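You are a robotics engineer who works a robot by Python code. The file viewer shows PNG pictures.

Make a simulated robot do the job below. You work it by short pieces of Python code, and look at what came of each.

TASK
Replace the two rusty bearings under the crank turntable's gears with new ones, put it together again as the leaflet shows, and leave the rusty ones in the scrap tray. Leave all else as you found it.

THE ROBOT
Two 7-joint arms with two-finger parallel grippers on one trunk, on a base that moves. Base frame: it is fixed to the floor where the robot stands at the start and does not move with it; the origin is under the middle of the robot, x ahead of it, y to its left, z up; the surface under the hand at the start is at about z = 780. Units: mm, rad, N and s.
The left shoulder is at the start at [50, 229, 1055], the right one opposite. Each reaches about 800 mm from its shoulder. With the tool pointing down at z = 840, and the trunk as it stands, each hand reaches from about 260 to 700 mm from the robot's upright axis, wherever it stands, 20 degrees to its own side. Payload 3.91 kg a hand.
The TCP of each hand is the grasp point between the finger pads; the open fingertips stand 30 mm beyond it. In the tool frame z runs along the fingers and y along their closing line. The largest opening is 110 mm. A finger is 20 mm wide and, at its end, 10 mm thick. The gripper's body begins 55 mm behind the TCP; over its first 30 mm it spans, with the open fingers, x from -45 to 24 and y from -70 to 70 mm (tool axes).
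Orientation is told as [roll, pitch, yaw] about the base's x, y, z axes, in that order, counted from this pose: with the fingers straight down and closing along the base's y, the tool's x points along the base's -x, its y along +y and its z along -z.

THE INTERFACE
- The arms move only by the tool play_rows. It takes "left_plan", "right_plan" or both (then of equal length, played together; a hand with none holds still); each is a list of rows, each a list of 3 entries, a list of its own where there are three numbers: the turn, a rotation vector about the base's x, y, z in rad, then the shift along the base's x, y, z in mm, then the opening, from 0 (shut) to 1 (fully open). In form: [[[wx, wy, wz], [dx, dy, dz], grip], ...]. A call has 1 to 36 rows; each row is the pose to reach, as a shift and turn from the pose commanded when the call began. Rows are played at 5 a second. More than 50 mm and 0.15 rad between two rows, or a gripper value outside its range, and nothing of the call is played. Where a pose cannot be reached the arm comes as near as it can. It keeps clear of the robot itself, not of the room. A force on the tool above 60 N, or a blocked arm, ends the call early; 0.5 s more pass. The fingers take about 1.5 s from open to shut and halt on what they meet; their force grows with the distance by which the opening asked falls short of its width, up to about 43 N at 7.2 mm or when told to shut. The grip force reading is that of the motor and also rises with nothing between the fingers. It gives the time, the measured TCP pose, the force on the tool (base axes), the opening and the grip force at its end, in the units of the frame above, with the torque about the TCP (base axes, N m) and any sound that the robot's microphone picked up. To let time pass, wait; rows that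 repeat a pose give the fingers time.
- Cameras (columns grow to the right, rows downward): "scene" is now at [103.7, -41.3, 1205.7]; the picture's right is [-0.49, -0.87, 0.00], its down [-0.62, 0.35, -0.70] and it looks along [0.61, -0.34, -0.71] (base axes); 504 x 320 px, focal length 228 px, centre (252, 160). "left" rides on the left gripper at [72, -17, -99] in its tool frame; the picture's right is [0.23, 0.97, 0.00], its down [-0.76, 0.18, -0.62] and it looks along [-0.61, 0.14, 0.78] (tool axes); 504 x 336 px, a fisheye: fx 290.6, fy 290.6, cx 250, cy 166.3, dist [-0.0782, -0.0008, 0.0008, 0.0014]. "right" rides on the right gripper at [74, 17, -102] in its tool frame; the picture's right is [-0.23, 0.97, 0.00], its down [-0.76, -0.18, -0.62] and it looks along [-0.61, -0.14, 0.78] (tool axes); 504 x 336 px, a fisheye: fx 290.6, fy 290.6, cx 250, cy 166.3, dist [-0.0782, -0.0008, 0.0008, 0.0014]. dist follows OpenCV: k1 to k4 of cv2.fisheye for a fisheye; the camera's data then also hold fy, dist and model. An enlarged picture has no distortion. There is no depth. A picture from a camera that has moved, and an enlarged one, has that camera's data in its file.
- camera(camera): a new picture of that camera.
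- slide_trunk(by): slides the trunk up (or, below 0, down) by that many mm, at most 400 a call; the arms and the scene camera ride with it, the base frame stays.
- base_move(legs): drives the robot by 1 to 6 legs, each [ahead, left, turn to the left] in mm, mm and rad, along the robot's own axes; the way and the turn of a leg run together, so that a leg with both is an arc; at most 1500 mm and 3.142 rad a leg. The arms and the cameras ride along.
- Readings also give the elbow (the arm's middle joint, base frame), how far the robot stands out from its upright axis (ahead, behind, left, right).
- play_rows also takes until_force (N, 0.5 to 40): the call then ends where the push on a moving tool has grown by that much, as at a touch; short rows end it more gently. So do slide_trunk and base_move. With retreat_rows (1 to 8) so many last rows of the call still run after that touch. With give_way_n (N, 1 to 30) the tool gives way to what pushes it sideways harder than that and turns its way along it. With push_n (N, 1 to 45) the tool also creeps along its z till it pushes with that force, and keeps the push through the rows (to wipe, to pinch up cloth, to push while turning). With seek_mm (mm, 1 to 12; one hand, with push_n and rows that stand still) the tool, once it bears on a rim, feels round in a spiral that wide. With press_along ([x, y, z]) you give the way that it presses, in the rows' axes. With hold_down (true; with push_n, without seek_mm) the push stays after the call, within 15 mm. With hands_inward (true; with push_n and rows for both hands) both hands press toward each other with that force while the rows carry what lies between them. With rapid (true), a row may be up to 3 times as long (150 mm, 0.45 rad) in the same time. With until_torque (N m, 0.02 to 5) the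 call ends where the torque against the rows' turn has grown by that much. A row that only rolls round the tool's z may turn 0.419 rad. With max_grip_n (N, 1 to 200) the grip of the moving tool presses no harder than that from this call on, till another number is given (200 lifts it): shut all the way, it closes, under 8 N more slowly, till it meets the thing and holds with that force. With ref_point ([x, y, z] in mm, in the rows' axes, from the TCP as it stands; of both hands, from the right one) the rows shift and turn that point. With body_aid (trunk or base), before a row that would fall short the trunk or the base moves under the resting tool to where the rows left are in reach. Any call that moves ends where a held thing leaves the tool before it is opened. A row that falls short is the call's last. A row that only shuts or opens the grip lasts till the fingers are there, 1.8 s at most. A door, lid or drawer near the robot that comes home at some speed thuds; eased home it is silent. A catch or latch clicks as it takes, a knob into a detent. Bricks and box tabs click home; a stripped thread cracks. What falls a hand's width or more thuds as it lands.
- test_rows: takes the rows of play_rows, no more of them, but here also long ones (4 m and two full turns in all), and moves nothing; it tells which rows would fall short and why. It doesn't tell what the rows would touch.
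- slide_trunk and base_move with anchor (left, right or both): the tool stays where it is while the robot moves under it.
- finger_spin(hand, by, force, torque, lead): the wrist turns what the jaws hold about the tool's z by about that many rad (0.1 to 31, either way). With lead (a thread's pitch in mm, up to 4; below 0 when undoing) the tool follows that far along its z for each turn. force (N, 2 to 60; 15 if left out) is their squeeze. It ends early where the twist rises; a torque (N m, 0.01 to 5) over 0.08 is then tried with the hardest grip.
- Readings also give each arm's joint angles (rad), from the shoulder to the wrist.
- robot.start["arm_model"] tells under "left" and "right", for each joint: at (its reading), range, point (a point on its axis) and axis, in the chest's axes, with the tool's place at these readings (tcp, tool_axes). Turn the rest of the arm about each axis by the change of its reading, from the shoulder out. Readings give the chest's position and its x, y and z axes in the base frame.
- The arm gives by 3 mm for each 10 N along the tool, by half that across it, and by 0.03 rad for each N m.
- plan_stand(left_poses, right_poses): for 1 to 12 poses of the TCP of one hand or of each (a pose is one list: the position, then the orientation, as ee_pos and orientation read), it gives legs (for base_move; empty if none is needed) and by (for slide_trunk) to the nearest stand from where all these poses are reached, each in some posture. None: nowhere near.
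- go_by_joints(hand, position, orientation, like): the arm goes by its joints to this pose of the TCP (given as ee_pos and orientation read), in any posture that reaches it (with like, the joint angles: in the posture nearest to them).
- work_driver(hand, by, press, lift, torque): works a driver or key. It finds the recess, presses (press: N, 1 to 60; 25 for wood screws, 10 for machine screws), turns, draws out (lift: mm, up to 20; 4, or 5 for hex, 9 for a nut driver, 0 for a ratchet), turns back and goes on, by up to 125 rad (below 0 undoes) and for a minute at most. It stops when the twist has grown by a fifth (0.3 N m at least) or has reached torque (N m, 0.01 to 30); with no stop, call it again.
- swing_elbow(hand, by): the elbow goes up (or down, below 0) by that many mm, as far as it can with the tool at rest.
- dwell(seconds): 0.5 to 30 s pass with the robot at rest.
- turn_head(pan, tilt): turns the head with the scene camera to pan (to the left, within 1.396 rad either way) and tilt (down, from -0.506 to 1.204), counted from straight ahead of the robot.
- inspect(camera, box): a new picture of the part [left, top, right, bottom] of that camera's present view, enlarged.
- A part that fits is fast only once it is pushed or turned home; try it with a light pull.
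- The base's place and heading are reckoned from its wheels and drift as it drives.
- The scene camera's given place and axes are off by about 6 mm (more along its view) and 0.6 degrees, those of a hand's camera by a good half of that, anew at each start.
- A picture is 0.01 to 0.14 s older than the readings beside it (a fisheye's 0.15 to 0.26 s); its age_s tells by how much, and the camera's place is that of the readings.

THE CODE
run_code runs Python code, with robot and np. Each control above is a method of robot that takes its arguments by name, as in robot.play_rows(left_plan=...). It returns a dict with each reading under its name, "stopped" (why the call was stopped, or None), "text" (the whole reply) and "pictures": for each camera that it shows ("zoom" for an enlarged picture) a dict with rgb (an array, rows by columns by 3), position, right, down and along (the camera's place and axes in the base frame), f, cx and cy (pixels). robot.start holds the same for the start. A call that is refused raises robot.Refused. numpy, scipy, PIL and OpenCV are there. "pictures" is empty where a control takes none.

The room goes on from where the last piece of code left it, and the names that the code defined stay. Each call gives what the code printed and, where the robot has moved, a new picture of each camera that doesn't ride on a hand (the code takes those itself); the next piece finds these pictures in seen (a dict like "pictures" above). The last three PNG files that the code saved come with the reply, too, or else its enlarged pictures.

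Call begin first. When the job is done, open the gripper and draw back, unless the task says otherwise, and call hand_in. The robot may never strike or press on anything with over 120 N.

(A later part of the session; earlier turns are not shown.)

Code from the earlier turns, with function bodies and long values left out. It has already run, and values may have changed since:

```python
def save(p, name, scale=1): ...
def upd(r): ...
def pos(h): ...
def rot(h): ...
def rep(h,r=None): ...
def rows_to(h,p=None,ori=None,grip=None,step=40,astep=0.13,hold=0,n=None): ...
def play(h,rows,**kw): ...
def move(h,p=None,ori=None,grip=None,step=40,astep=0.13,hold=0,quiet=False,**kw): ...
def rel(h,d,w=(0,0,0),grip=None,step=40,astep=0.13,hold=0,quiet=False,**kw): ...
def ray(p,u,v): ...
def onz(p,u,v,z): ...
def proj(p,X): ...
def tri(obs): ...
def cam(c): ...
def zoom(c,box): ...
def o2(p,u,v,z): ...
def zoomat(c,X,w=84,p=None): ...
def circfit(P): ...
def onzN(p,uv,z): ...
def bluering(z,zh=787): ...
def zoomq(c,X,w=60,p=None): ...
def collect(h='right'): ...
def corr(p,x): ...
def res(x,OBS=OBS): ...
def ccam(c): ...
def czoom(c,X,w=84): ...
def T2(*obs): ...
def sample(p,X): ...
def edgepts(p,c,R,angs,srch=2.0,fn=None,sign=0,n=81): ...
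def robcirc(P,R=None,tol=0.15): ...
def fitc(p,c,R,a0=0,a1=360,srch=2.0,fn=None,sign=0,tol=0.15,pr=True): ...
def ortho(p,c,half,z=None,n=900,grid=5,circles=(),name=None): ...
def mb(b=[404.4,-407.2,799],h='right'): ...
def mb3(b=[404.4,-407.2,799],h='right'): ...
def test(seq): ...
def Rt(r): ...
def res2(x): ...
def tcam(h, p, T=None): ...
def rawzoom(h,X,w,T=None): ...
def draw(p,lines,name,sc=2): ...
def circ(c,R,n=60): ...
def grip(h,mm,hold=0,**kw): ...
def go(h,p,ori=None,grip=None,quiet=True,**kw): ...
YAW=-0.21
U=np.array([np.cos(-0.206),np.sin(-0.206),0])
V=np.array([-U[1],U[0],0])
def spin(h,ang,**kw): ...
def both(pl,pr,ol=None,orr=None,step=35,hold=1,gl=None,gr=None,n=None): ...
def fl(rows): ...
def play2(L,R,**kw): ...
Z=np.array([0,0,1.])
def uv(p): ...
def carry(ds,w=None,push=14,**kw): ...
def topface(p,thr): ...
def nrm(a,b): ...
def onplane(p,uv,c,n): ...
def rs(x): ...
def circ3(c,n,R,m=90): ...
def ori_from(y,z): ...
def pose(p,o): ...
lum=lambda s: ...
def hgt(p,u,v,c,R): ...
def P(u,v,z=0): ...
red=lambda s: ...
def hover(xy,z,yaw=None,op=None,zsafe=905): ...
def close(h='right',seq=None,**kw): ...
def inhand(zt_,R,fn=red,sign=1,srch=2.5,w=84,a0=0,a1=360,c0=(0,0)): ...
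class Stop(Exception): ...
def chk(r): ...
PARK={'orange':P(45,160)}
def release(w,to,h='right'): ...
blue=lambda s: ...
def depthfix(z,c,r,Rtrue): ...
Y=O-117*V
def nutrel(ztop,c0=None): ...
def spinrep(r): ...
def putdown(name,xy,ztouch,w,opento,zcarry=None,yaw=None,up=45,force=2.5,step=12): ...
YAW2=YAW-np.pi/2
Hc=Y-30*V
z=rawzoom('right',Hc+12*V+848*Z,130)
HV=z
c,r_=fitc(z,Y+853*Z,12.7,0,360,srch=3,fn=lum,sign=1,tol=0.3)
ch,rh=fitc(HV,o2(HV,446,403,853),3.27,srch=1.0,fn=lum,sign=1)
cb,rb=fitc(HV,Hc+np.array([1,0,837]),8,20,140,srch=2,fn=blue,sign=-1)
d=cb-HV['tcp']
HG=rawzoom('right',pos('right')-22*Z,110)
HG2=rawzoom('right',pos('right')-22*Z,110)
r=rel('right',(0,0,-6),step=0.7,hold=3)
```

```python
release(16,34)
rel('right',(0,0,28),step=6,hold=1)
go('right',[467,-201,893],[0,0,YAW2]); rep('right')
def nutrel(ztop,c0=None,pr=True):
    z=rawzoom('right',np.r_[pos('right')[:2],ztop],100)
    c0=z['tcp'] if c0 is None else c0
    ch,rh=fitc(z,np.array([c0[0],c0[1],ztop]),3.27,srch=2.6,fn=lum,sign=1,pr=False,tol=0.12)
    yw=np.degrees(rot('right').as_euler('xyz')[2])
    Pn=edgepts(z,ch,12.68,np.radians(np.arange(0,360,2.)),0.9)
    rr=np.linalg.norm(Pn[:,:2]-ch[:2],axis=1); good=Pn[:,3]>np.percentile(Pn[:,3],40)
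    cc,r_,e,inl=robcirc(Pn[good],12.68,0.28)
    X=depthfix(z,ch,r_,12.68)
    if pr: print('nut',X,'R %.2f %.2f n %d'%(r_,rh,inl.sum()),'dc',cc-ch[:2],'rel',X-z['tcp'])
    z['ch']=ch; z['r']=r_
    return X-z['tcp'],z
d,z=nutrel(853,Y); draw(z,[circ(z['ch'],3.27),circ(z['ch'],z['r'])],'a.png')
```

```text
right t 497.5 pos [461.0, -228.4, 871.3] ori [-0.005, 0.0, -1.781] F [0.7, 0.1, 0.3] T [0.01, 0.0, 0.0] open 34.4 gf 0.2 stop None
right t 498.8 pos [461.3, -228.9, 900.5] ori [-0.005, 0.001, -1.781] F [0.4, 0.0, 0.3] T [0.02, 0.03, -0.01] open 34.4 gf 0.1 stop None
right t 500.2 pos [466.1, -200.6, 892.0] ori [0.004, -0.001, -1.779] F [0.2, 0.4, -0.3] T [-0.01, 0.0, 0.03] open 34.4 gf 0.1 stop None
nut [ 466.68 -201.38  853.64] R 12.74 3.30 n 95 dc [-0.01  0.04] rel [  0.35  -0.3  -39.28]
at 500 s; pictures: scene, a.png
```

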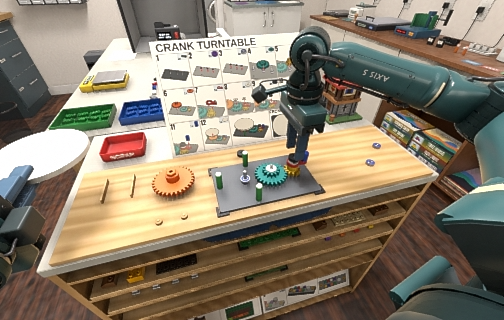

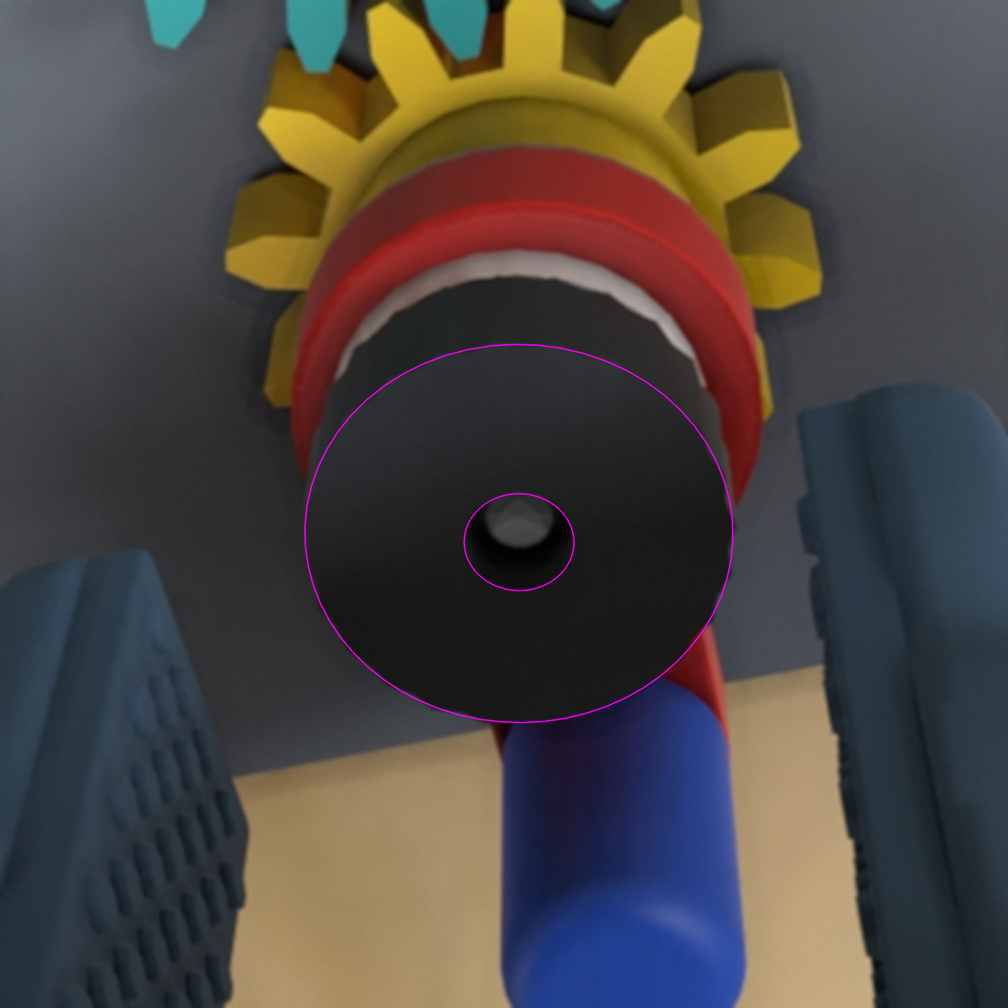

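```python
rel('right',(0.3,-0.3,-17.5),step=4,hold=1,until_force=4,grip=32/110)
d,z=nutrel(853.3)
if np.linalg.norm(d[:2])>0.5: rel('right',(d[0],d[1],0),hold=2); d,z=nutrel(853.3)
rel('right',(0,0,0),(0,0,-0.6),astep=0.15,hold=1)
close(seq=[27,23,20])
for k in range(6):
    r=rel('right',(0,0,0),(0,0,0.02),hold=2,quiet=True); print(r['right_orientation'],r['right_wrist_torque'],r.get('right_mean force'))
save(zoomat('scene',Y+845*Z,84),'b.png',2)
```

```text
right t 501.5 pos [467.1, -200.7, 874.7] ori [0.004, -0.001, -1.781] F [-0.4, -0.9, 0.1] T [0.02, -0.02, -0.02] open 32.6 gf 0.1 stop None
nut [ 466.79 -201.86  851.18] R 12.47 3.04 n 95 dc [0.1  0.22] rel [ -0.31  -0.32 -23.3 ]
right t 502.7 pos [467.5, -201.7, 876.9] ori [0.002, 0.004, -2.379] F [-0.5, 0.1, -0.3] T [-0.03, -0.02, -0.01] open 32.6 gf 0.2 stop None
right t 504.2 pos [467.5, -201.6, 876.9] ori [0.002, 0.004, -2.381] F [0.3, -0.1, -0.3] T [0.0, -0.04, -0.01] open 24.3 gf 42.9 stop None
   mean [-0.16, 0.02, -0.01]
[0.003, 0.004, -2.367] [0.0, 0.01, -0.32] [-0.68, 0.09, 0.14]
[-0.001, 0.002, -2.348] [0.0, 0.04, -0.3] [-2.42, 1.45, 0.26]
[0.001, 0.001, -2.324] [0.0, -0.02, -0.28] [-0.7, 0.39, 0.08]
[0.002, 0.003, -2.307] [-0.02, -0.01, -0.31] [-0.74, 0.5, -0.16]
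[0.002, 0.002, -2.287] [-0.05, -0.01, -0.29] [-0.79, -0.77, 0.74]
[0.002, 0.001, -2.265] [-0.17, -0.16, -0.19] [-1.51, -2.27, 0.56]
at 508 s; pictures: scene, b.png
```

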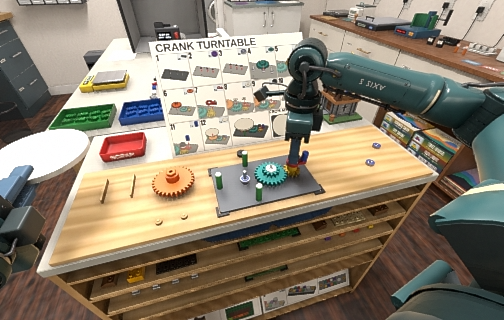

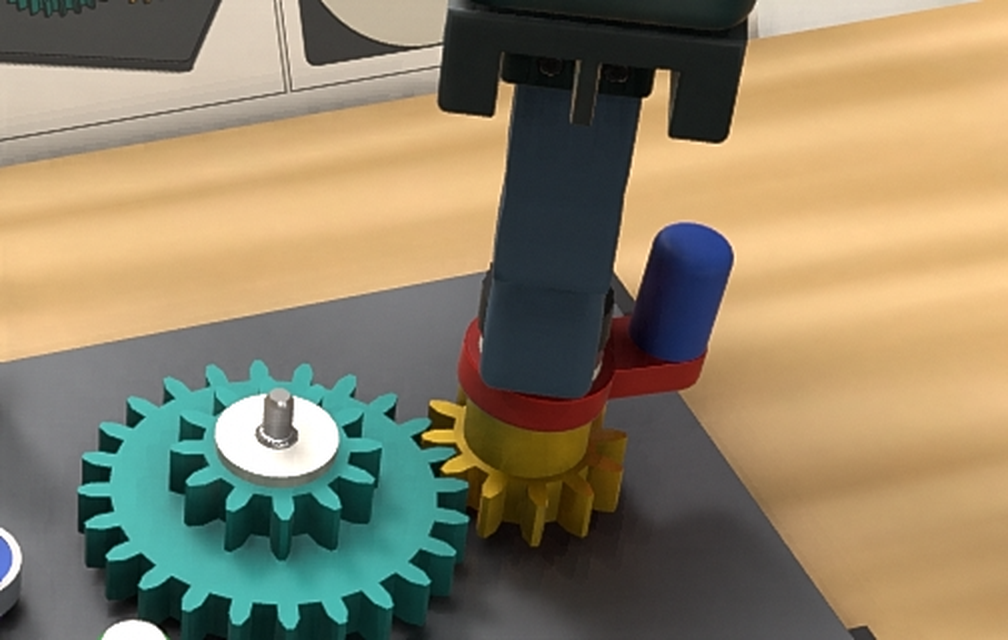

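```python
for k in range(5):
    r=rel('right',(0,0,0),(0,0,0.04),hold=2,quiet=True); print(r['right_orientation'],r['right_wrist_torque'],r.get('right_mean force'))
for k in range(3):
    r=rel('right',(0,0,0),(0,0,0.3),astep=0.1,hold=2,quiet=True); print(r['right_orientation'],r['right_wrist_torque'],r.get('right_mean force'))
save(zoomat('scene',Y+845*Z,84),'b.png',2)
save(rawzoom('right',Y+850*Z,200),'a.png',2)
```

```text
[0.006, -0.001, -2.226] [-0.02, -0.02, -0.26] [-0.76, -0.42, -0.02]
[0.006, 0.001, -2.18] [-0.03, -0.08, -0.21] [-0.89, 0.74, -0.02]
[0.003, 0.0, -2.14] [-0.06, -0.17, -0.24] [-0.85, 0.46, -0.18]
[0.004, 0.002, -2.1] [-0.04, -0.05, -0.21] [-0.78, -0.02, 0.06]
[0.005, 0.002, -2.063] [0.01, -0.03, -0.14] [-0.74, 0.38, 0.11]
[0.002, 0.001, -1.752] [-0.07, -0.13, 0.01] [-0.24, 0.36, 0.18]
[0.006, 0.003, -1.456] [-0.01, -0.1, -0.03] [-0.82, 0.38, 0.12]
[0.004, 0.003, -1.156] [0.0, -0.06, -0.03] [-0.9, -0.52, 2.69]
at 515 s; pictures: scene, b.png, a.png
```

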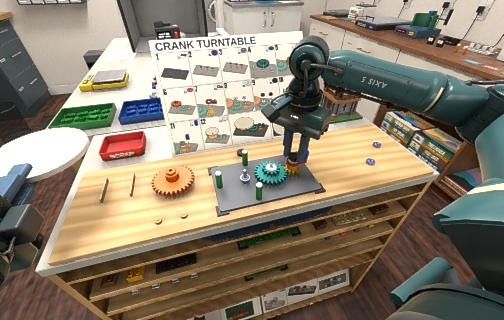

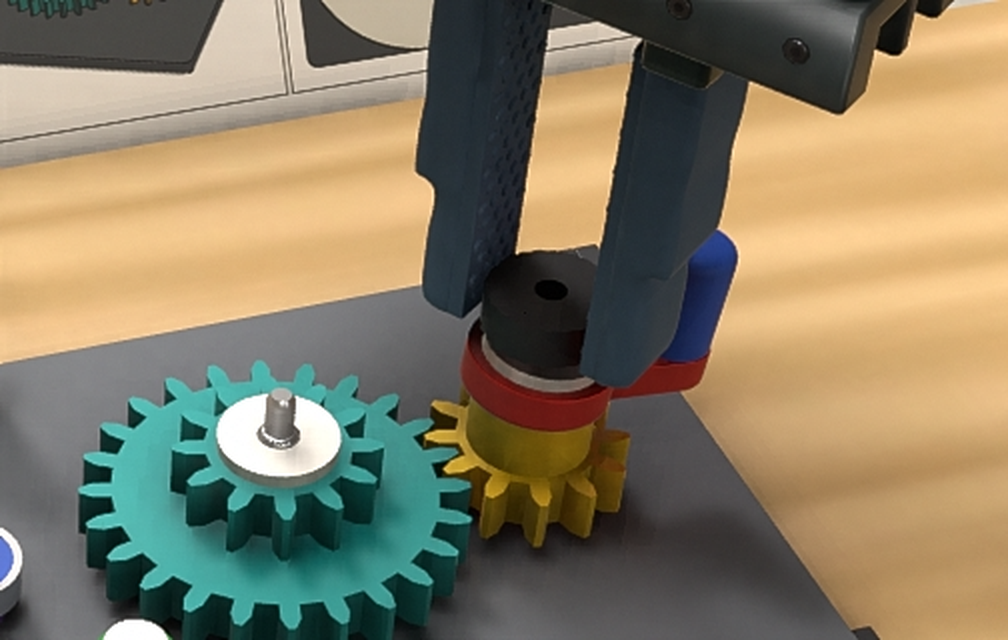

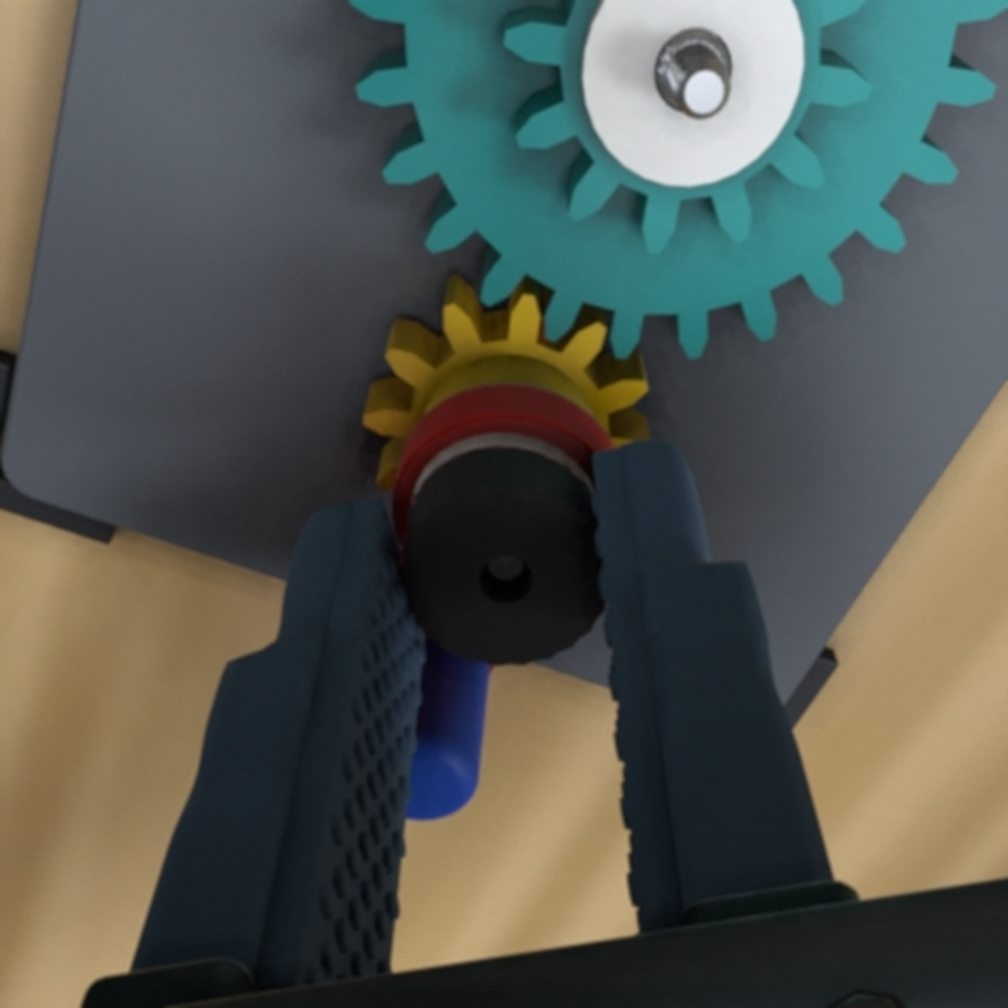

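```python
def stroke(ang,dz,gopen=31.5,gclose=20,kw={}):
    # starts closed or open at the end of a stroke; goes back open, shuts, turns by ang (about +z)
    n=4
    r=play('right',[[(0,0,0),(0,0,0),gopen/110]]*2)
    r=play('right',[[(0,0,-ang*i/n),(0,0,0),gopen/110] for i in range(1,n+1)]+[[(0,0,-ang),(0,0,0),gopen/110]],until_force=6) if False else play('right',[[(0,0,-ang*i/n),(0,0,0),gopen/110] for i in range(1,n+1)]+[[(0,0,-ang),(0,0,0),gopen/110]])
    chk(r)
    r=play('right',[[(0,0,0),(0,0,0),gclose/110]]*2); chk(r)
    n=6
    r=play('right',[[(0,0,ang*i/n),(0,0,dz*i/n),gclose/110] for i in range(1,n+1)]+[[(0,0,ang),(0,0,dz),gclose/110]]*2,**kw)
    print(r['time'],r['right_ee_pos'],r['right_orientation'][2],'Tz',r['right_wrist_torque'][2],'F',r.get('right_mean force'),r['right_opening'],r['right_grasp_force'],r['stopped'])
    return r
for k in range(8): chk(stroke(1.27,0.2))
save(zoomat('scene',Y+845*Z,84),'b.png',2)
d,z=nutrel(855); save(z,'a.png',2)
```

```text
520.3 [465.5, -201.0, 876.3] -1.155 Tz 0.01 F [-1.0, 0.1, 0.24] 23.7 25.2 None
525.5 [466.4, -201.8, 875.8] -1.153 Tz -0.02 F [-0.09, 1.86, 0.78] 24.2 25.1 None
530.3 [466.5, -201.9, 875.9] -1.153 Tz -0.04 F [0.18, -0.53, 0.21] 24.1 21.3 None
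534.8 [466.1, -201.4, 874.7] -1.155 Tz -0.03 F [-0.08, -0.4, -0.29] 24.4 25.2 None
539.3 [466.7, -201.0, 875.3] -1.156 Tz -0.02 F [-0.9, 0.02, -0.03] 24.3 25.2 None
543.9 [466.9, -201.6, 875.4] -1.158 Tz -0.02 F [-1.57, -1.7, 0.02] 24.4 24.8 None
548.4 [466.7, -201.1, 876.2] -1.158 Tz -0.01 F [-1.42, 1.19, 0.29] 24.4 25.3 None
552.9 [466.7, -201.1, 876.3] -1.151 Tz 0.0 F [-0.87, -0.46, 0.28] 24.1 25.0 None
nut [ 466.96 -200.13  857.27] R 12.91 3.27 n 75 dc [-0.2   0.08] rel [ -0.32   0.44 -19.64]
at 553 s; pictures: scene, b.png, a.png
```

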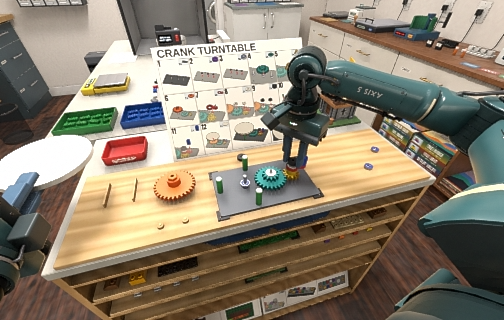

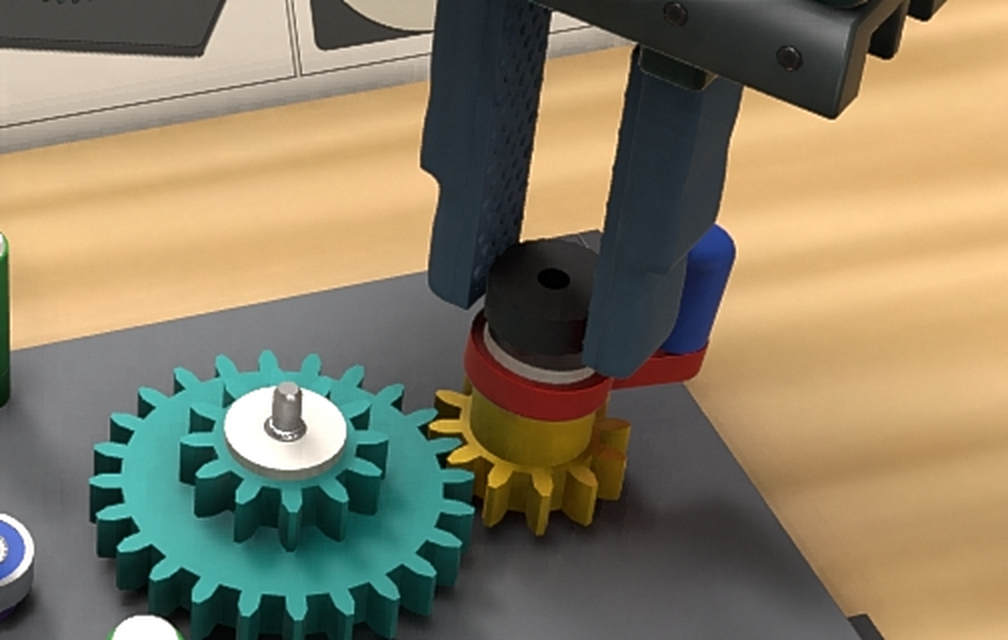

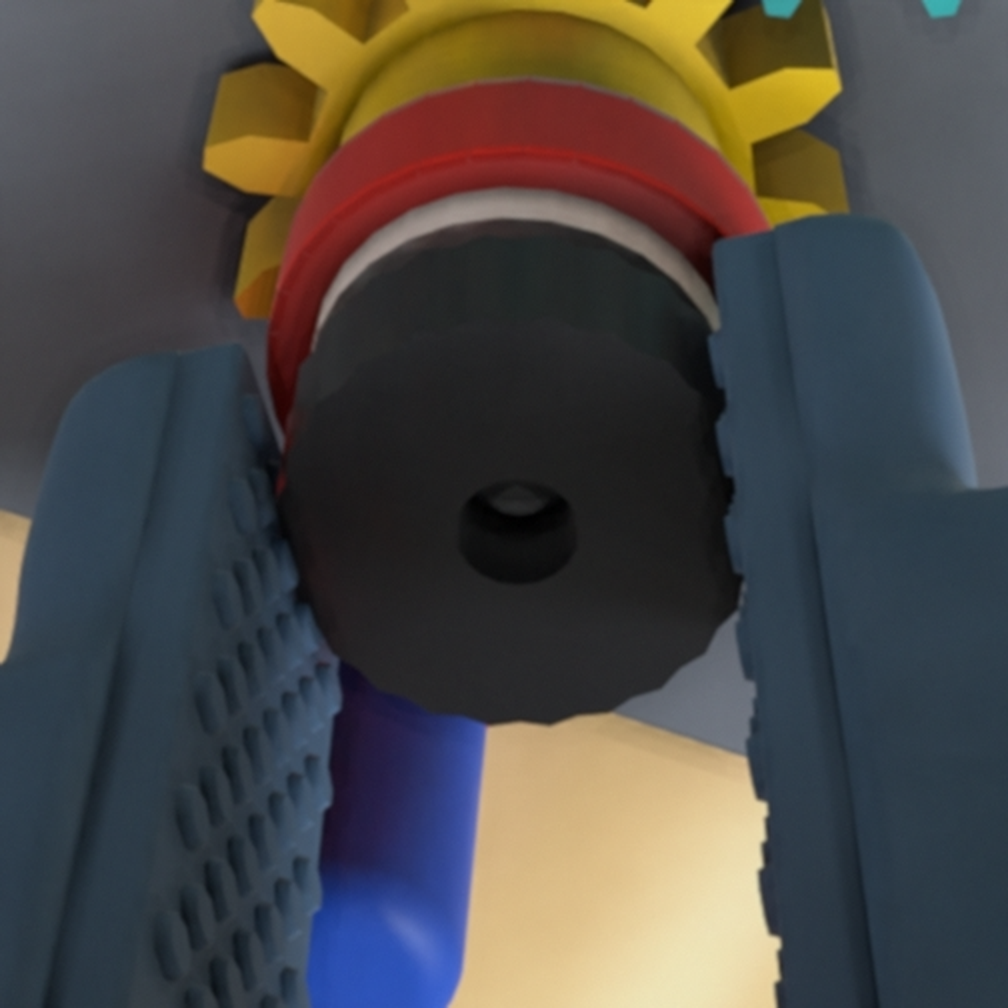

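```python
for k in range(12): chk(stroke(1.27,0.2))
grip('right',0,2)
r=rel('right',(0,0,2.5),step=0.5,hold=3); print(r.get('right_mean force'))
save(zoomat('scene',Y+845*Z,84),'b.png',2)
```

```text
557.6 [466.8, -201.3, 876.5] -1.152 Tz 0.01 F [0.04, -0.01, 0.01] 24.5 25.3 None
562.1 [466.8, -201.1, 876.1] -1.158 Tz -0.01 F [-0.94, -0.01, 0.63] 24.1 21.6 None
566.6 [466.3, -200.8, 877.6] -1.153 Tz -0.01 F [-0.23, 0.0, -0.15] 24.8 24.7 None
571.2 [466.4, -200.7, 877.7] -1.151 Tz 0.01 F [-2.77, 1.11, -0.01] 24.1 24.5 None
576.0 [465.5, -200.6, 876.0] -1.159 Tz -0.05 F [-0.33, 0.15, -0.11] 24.4 25.5 None
580.5 [466.2, -202.0, 877.1] -1.153 Tz -0.03 F [0.11, -0.09, 2.84] 24.3 25.0 None
585.1 [466.2, -202.2, 876.8] -1.156 Tz 0.0 F [-0.37, -0.12, 0.24] 23.8 24.8 None
589.8 [466.7, -201.9, 878.9] -1.151 Tz -0.04 F [1.2, -3.45, 2.26] 24.4 25.3 None
594.7 [467.0, -201.1, 878.3] -1.156 Tz -0.02 F [-0.3, 0.03, -0.15] 24.1 21.0 None
599.2 [467.0, -201.8, 878.6] -1.154 Tz -0.01 F [-0.41, -0.61, 2.12] 24.5 24.6 None
603.8 [466.5, -200.9, 878.3] -1.153 Tz -0.01 F [-0.41, 0.1, -0.21] 24.1 24.8 None
608.4 [467.3, -200.3, 878.6] -1.152 Tz -0.02 F [-0.02, -0.08, 0.27] 24.3 25.1 None
right t 610.8 pos [467.4, -201.6, 881.2] ori [0.0, 0.002, -1.152] F [-0.2, -0.1, -0.8] T [0.01, 0.01, 0.0] open 24.3 gf 41.3 stop None
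[-0.89, 0.23, -0.25]
at 611 s; pictures: scene, b.png
```

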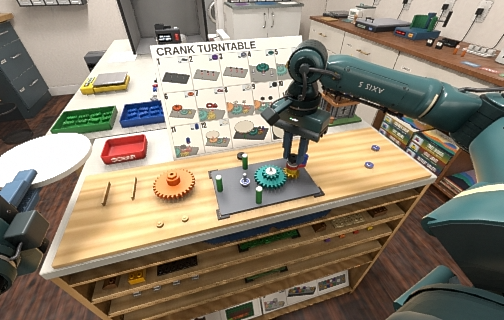

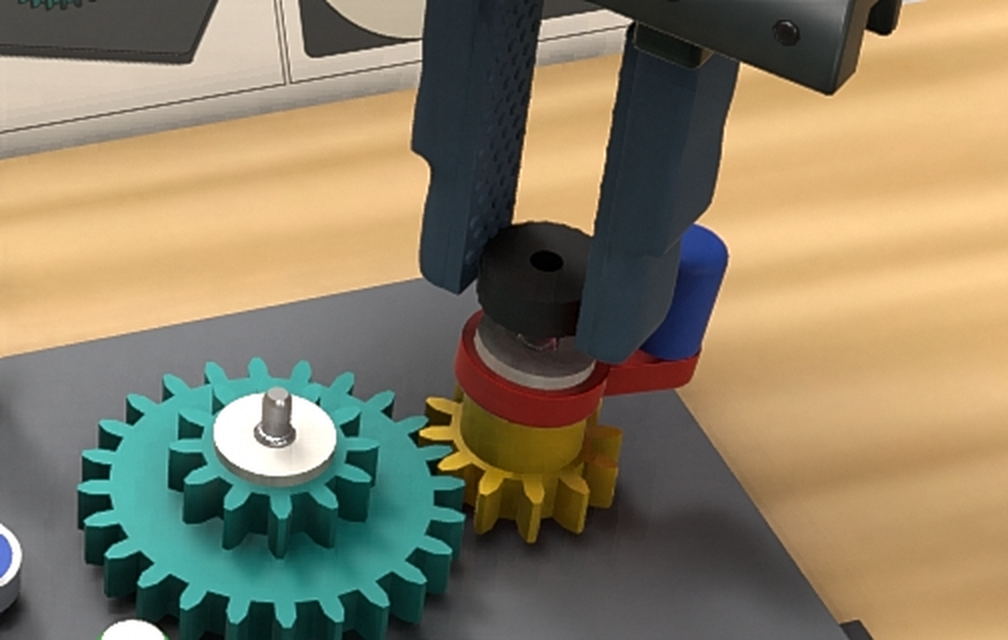

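```python
r=chk(rel('right',(0,0,6),step=1,hold=3,until_force=2.5)); print(r.get('right_mean force'))
chk(rel('right',(0,0,18),step=3,hold=1))
putdown('nutY',P(108,-110),825,25,38)
save(rawzoom('right',PARK['nutY']+800*Z,120),'a.png',2)
```

```text
right t 612.8 pos [467.2, -201.5, 887.3] ori [0.002, 0.002, -1.152] F [0.0, -0.6, 0.4] T [-0.02, 0.02, 0.02] open 24.3 gf 41.8 stop None
[0.26, 0.19, -0.01]
right t 614.4 pos [467.0, -201.1, 903.7] ori [0.0, 0.002, -1.152] F [0.5, -0.2, -0.8] T [0.0, 0.0, -0.02] open 24.3 gf 42.1 stop None
right t 623.0 pos [573.9, -216.8, 825.2] ori [0.003, 0.005, -0.214] F [0.9, 0.2, 1.3] T [-0.01, -0.01, 0.04] open 24.3 gf 42.6 stop stopped in row 15 (right hand): the force on the tool changed by as much as was asked; the commanded pose now lies on the row's line, as far along as the tool got
right t 624.2 pos [573.9, -216.9, 825.1] ori [0.003, 0.005, -0.214] F [-0.2, -0.7, 0.0] T [-0.01, 0.02, 0.01] open 37.4 gf 0.0 stop None
at 626 s; pictures: scene, a.png
```

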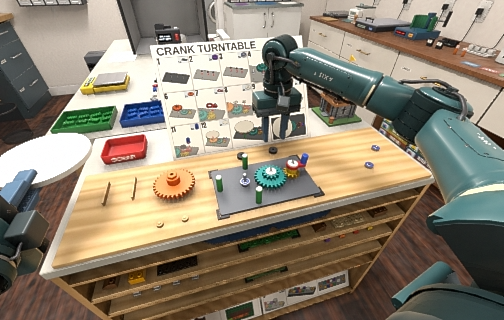

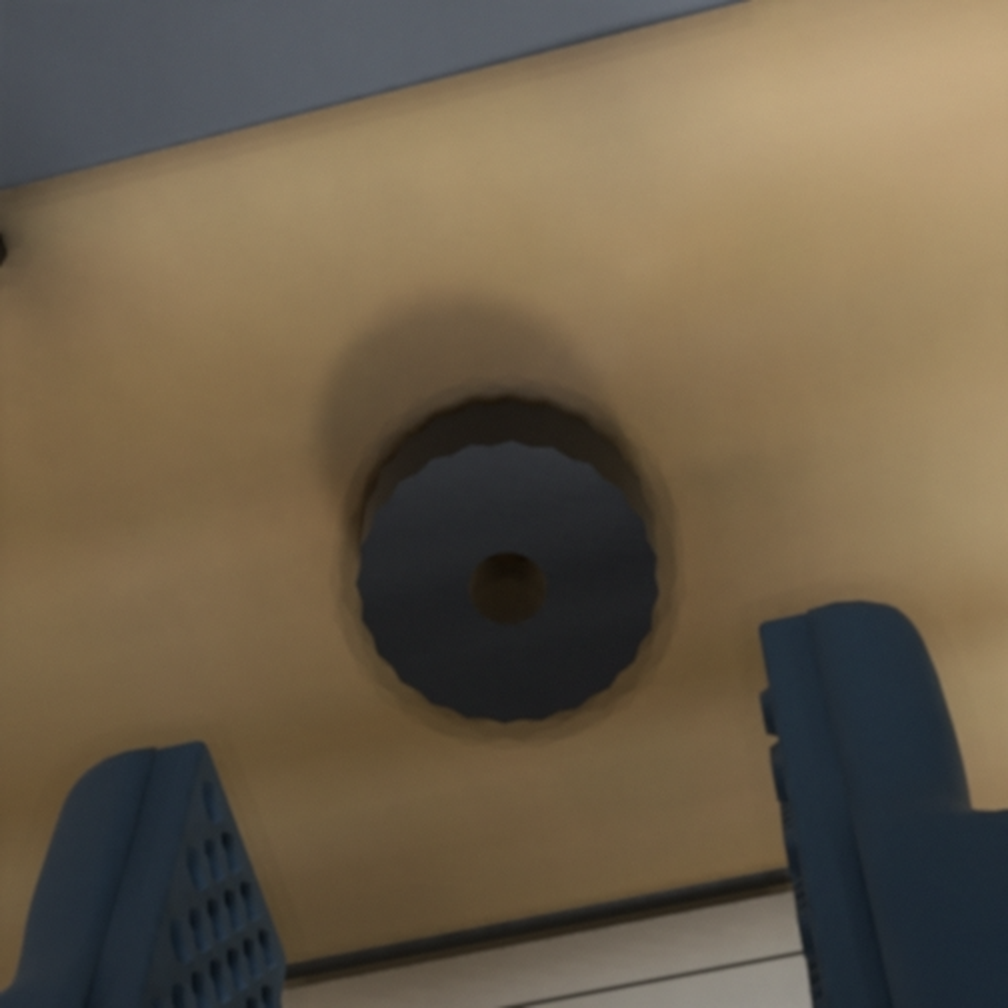

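```python
Y=np.array([466.8,-201.3,0]); T=np.array([478.6,-148.0,0])
hover(Y,885,yaw=YAW2,op=28,zsafe=905)
z=rawzoom('right',Y+842*Z,100); WY=z
c,r_=fitc(z,Y+841*Z,12,0,360,srch=2,fn=lambda s:s[:,2],sign=-1); print(c-z['tcp'])
c2,r2=fitc(z,np.r_[c[:2],837.5],15.5,0,360,srch=2,fn=lambda s:s[:,0]-s[:,1],sign=-1)
draw(z,[circ(c,r_),circ(c2,r2)],'a.png')
```

```text
right t 631.1 pos [467.3, -202.2, 885.6] ori [0.006, -0.001, -1.781] F [1.0, 0.3, -0.5] T [-0.02, -0.01, 0.01] open 27.7 gf 0.2 stop None
circle [ 466.79 -201.52] z 841.0 R 12.30 e 0.073 131 / 180
[ -1.16   0.55 -44.66]
circle [ 467.48 -200.76] z 837.5 R 16.10 e 0.084 74 / 179
at 631 s; pictures: scene, a.png
```

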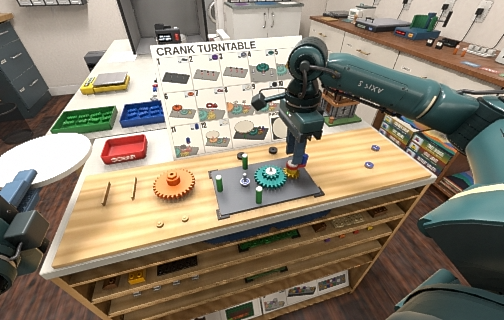

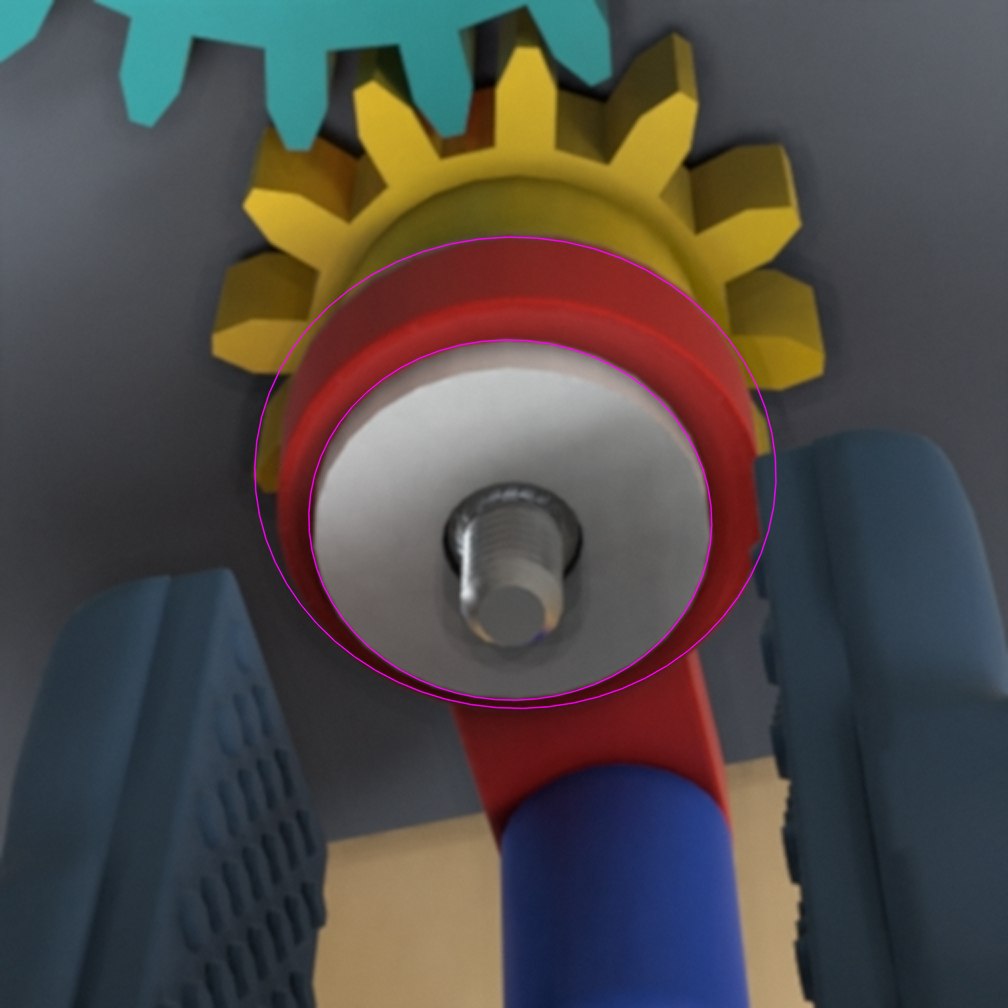

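```python
def yawnow(): return rot('right').as_euler('xyz')[2]
def meas(c0,R,fn=None,sign=0,half=85,srch=2.5,w=100,Rtrue=None,tol=0.12,pr=True,near=False,z=None):
    z=z or rawzoom('right',c0,w)
    yw=np.degrees(yawnow())+(180 if near else 0)
    c,r_=fitc(z,np.array(c0,float),R,yw-half,yw+half,srch=srch,fn=fn,sign=sign,tol=tol,pr=False)
    c,r_=fitc(z,c,r_,yw-half,yw+half,srch=0.8,fn=fn,sign=sign,tol=tol,pr=pr)
    X=c if Rtrue is None else depthfix(z,c,r_,Rtrue)
    z['c']=c; z['r']=r_; z['X']=X
    if pr: print('   X',X,'rel',X-z['tcp'])
    return X-z['tcp'],z
bl=lambda s:s[:,2]
d,z=meas(Y+841*Z,12,bl,-1,Rtrue=12)
rel('right',(d[0],d[1],-10),step=4,hold=2,grip=27/110)
for k in range(3):
    d,z=meas(Y+841*Z,12,bl,-1,Rtrue=12,half=70)
    if abs(d@U)<0.5 and abs(d@V)<0.9: break
    rel('right',(d[0],d[1],0),hold=2)
r=rel('right',(0,0,-10),step=0.6,until_force=2)
d,z=meas(Y+841*Z,12,bl,-1,Rtrue=12,half=60); save(z,'a.png',2)
save(zoomat('scene',Y+845*Z,84),'b.png',2)
```

```text
circle [ 466.82 -201.44] z 841.0 R 12.39 e 0.052 81 / 85
   X [ 467.97 -199.15  845.71] rel [  0.02   2.91 -39.95]
right t 632.2 pos [467.4, -197.9, 874.3] ori [0.008, -0.001, -1.781] F [0.6, -0.4, -0.5] T [0.01, 0.06, 0.0] open 27.7 gf 0.0 stop None
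circle [ 467.42 -200.44] z 841.0 R 12.43 e 0.046 70 / 70
   X [ 468.66 -197.83  845.79] rel [  0.36   0.26 -29.2 ]
right t 636.3 pos [467.9, -198.6, 864.7] ori [0.006, -0.001, -1.781] F [-0.6, 0.2, 0.7] T [0.0, -0.01, 0.0] open 27.7 gf 0.1 stop stopped in row 17 (right hand): the force on the tool changed by as much as was asked; the commanded pose now lies on the row's line, as far along as the tool got
circle [ 467.39 -200.21] z 841.0 R 11.90 e 0.030 60 / 60
   X [ 467.09 -200.83  839.94] rel [ -0.91  -2.82 -25.88]
at 636 s; pictures: scene, a.png, b.png
```

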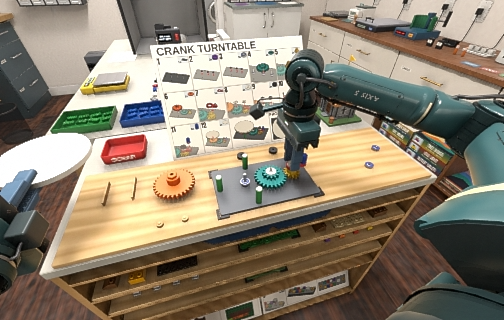

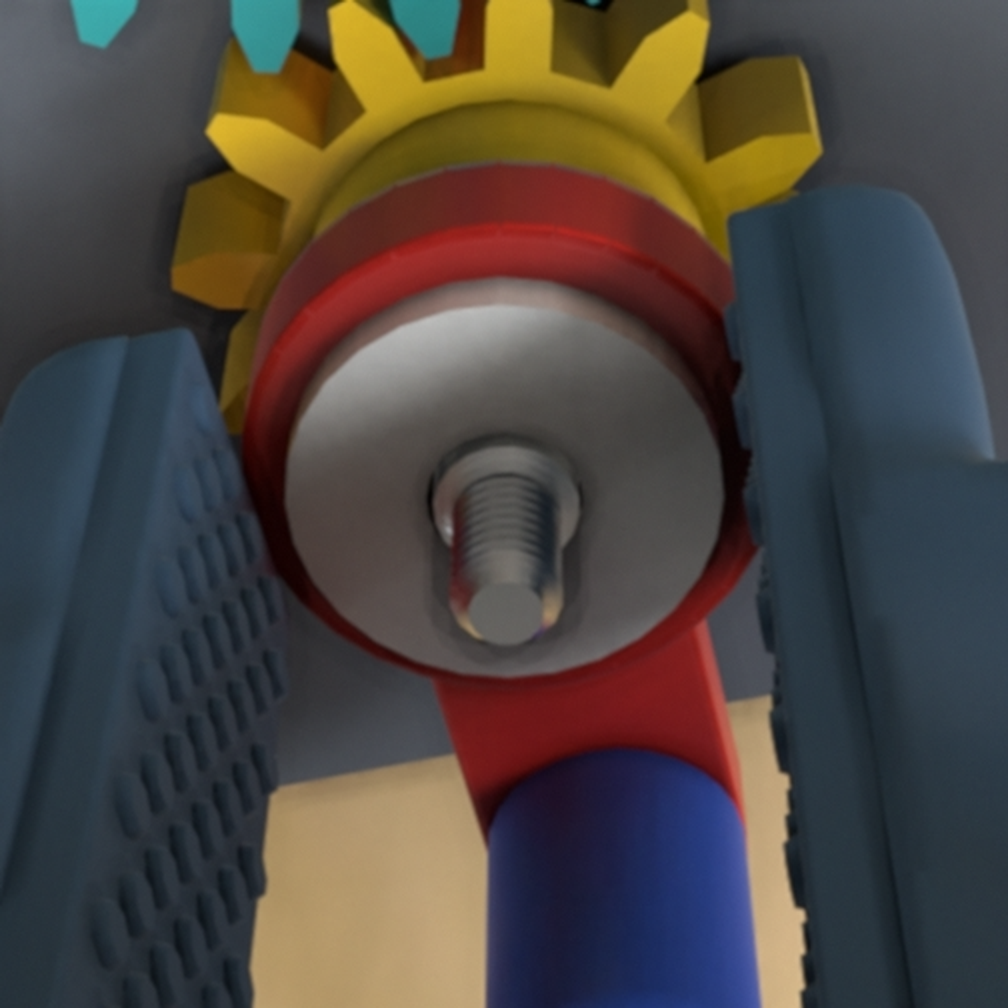

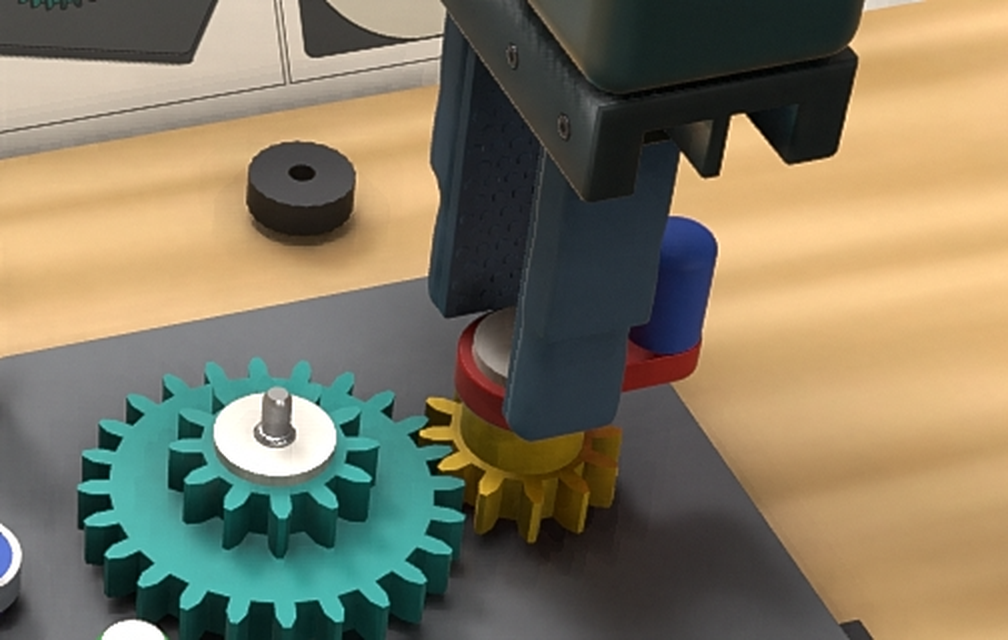

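```python
rel('right',(0,0,1.2),hold=1,quiet=True)
rel('right',(-0.7,-2.5,0),hold=2)
d,z=meas(Y+840.5*Z,12,bl,-1,half=60)
close(seq=[22,20,16])
d,z=meas(Y+840.5*Z,12,bl,-1,half=55); save(z,'a.png',2)
save(zoomat('scene',Y+845*Z,84),'b.png',2)
```

```text
right t 637.6 pos [467.1, -200.0, 867.9] ori [0.006, -0.001, -1.781] F [-1.0, -0.1, 0.4] T [0.0, -0.01, 0.04] open 27.7 gf 0.1 stop None
circle [ 466.74 -200.9 ] z 840.5 R 12.18 e 0.030 60 / 60
   X [ 466.74 -200.9   840.5 ] rel [ -0.91  -0.74 -26.91]
right t 639.4 pos [467.1, -200.0, 867.8] ori [0.006, -0.001, -1.781] F [0.0, 0.3, 0.6] T [0.0, 0.0, -0.01] open 22.7 gf 40.4 stop None
   mean [0.02, -0.09, 0.04]
circle [ 467.51 -200.74] z 840.5 R 12.20 e 0.039 54 / 55
   X [ 467.51 -200.74  840.5 ] rel [ -0.19  -0.52 -26.81]
at 639 s; pictures: scene, a.png, b.png
```

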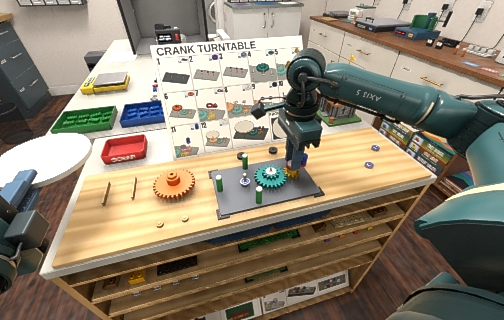

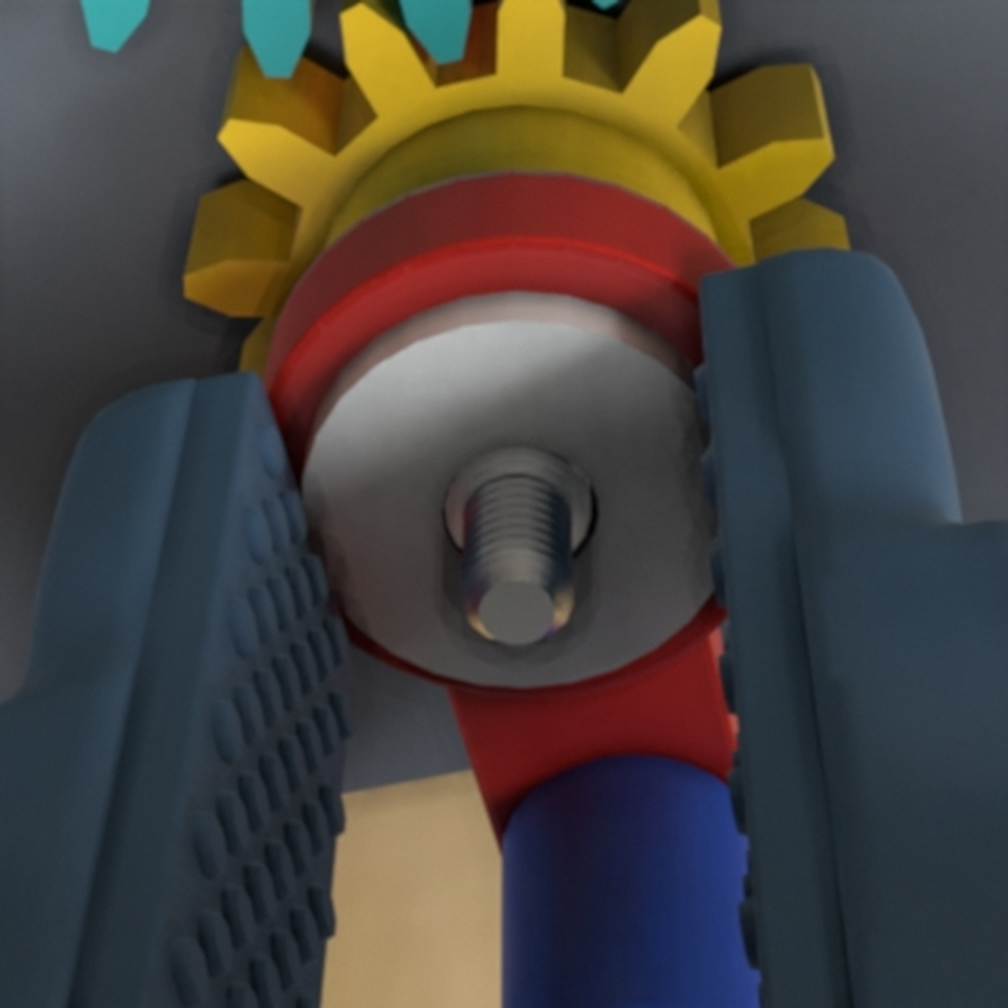

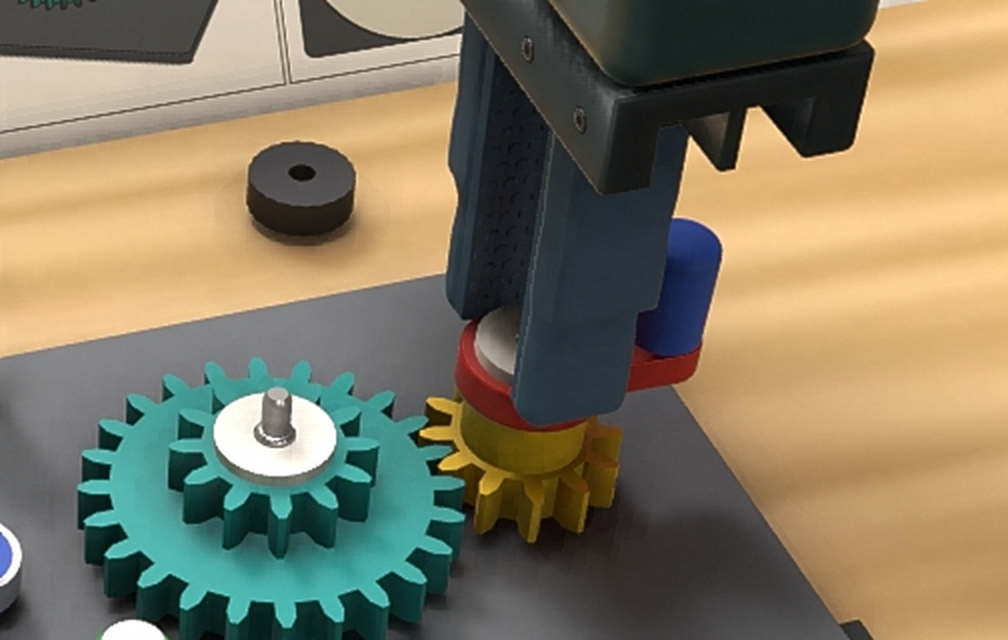

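```python
r=chk(rel('right',(0,0,13),step=1,hold=2,until_force=3))
chk(rel('right',(0,0,18),step=3,hold=1,quiet=True))
def held(zrel,R,fn,sign,half=55,srch=2.0,w=100,c0=(0,0),Rtrue=None,near=False):
    z=rawzoom('right',np.array([0,0,zrel]),w,T=np.zeros(3))
    return meas(np.array([c0[0],c0[1],zrel]),R,fn,sign,half=half,srch=srch,z=z,Rtrue=Rtrue,near=near)
PEG=[np.array([469.4,66.7,0]),np.array([479.5,115.0,0])]
chk(move('right',PEG[0]+898*Z,[0,0,YAW],step=12,astep=0.1,hold=1))
chk(move('right',PEG[0]+862*Z,[0,0,YAW],step=8,hold=2))
dw,z=held(-26.8,12,bl,-1)
dh,z=held(-26.8,4.3,bl,1,half=180,c0=dw)
z=rawzoom('right',PEG[0]+812*Z,110); save(z,'a.png',2)
```

```text
right t 642.6 pos [466.9, -200.4, 880.6] ori [0.006, -0.001, -1.781] F [0.6, 0.0, -0.8] T [0.0, -0.04, -0.03] open 22.7 gf 40.4 stop None
right t 649.3 pos [467.8, 67.3, 897.8] ori [0.001, -0.003, -0.208] F [-0.1, 0.7, 0.4] T [-0.02, -0.02, -0.02] open 22.7 gf 40.7 stop None
right t 650.8 pos [470.3, 66.0, 863.5] ori [-0.008, 0.0, -0.207] F [0.2, -0.7, 0.9] T [0.0, 0.0, 0.01] open 22.7 gf 40.4 stop None
circle [ 0.34 -0.6 ] z -26.8 R 12.22 e 0.035 54 / 55
   X [  0.34  -0.6  -26.8 ] rel [  0.34  -0.6  -26.8 ]
circle [ 0.8  -0.67] z -26.8 R 4.23 e 0.043 180 / 180
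   X [  0.8   -0.67 -26.8 ] rel [  0.8   -0.67 -26.8 ]
at 651 s; pictures: scene, a.png
```

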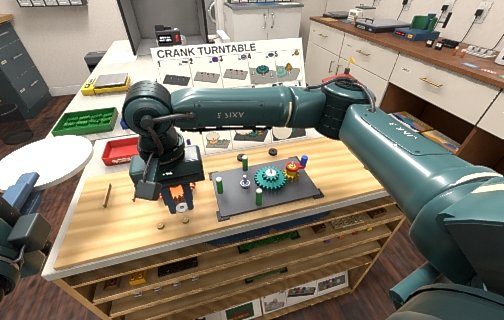

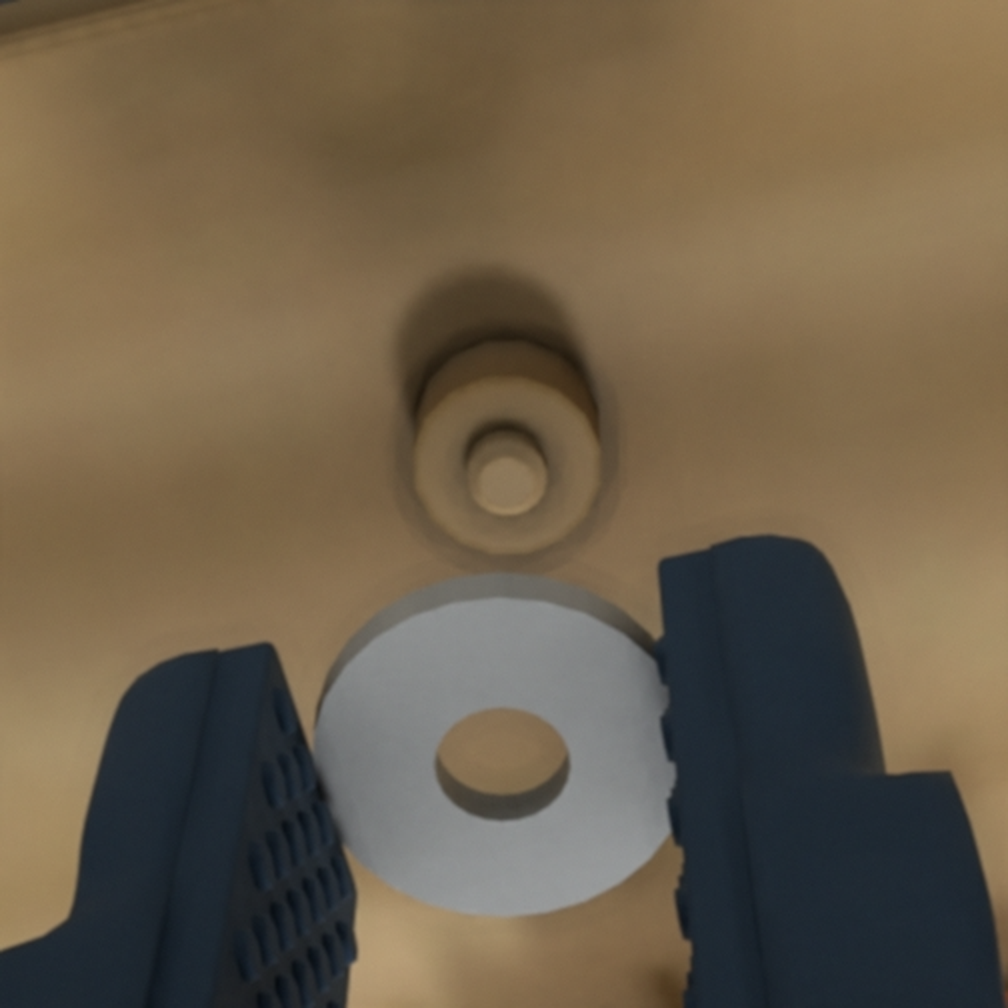

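```python
dp,z=meas(o2(z,507,465,800),7,lum,-1,half=180,srch=1.0,z=z,tol=0.15)
e=dp-dh; print(e)
rel('right',(e[0],e[1],dp[2]+26.8+3+7),step=5,hold=2)
r=rel('right',(0,0,-10),step=0.6,until_force=2)
z=rawzoom('right',PEG[0]+803*Z,100); save(z,'a.png',2)
```

```text
circle [469.39  66.74] z 800.0 R 7.00 e 0.071 158 / 180
   X [469.39  66.74 800.  ] rel [ -2.04   0.35 -63.19]
[ -2.84   1.03 -36.39]
right t 652.5 pos [468.1, 66.9, 835.5] ori [-0.008, 0.0, -0.207] F [0.3, 0.2, -0.6] T [0.0, -0.02, -0.02] open 22.7 gf 41.4 stop None
right t 655.6 pos [468.3, 65.8, 830.3] ori [-0.008, 0.0, -0.207] F [-0.3, 0.5, 0.1] T [0.01, 0.01, 0.01] open 22.7 gf 41.3 stop stopped in row 13 (right hand): the force on the tool changed by as much as was asked; the commanded pose now lies on the row's line, as far along as the tool got
at 656 s; pictures: scene, a.png
```

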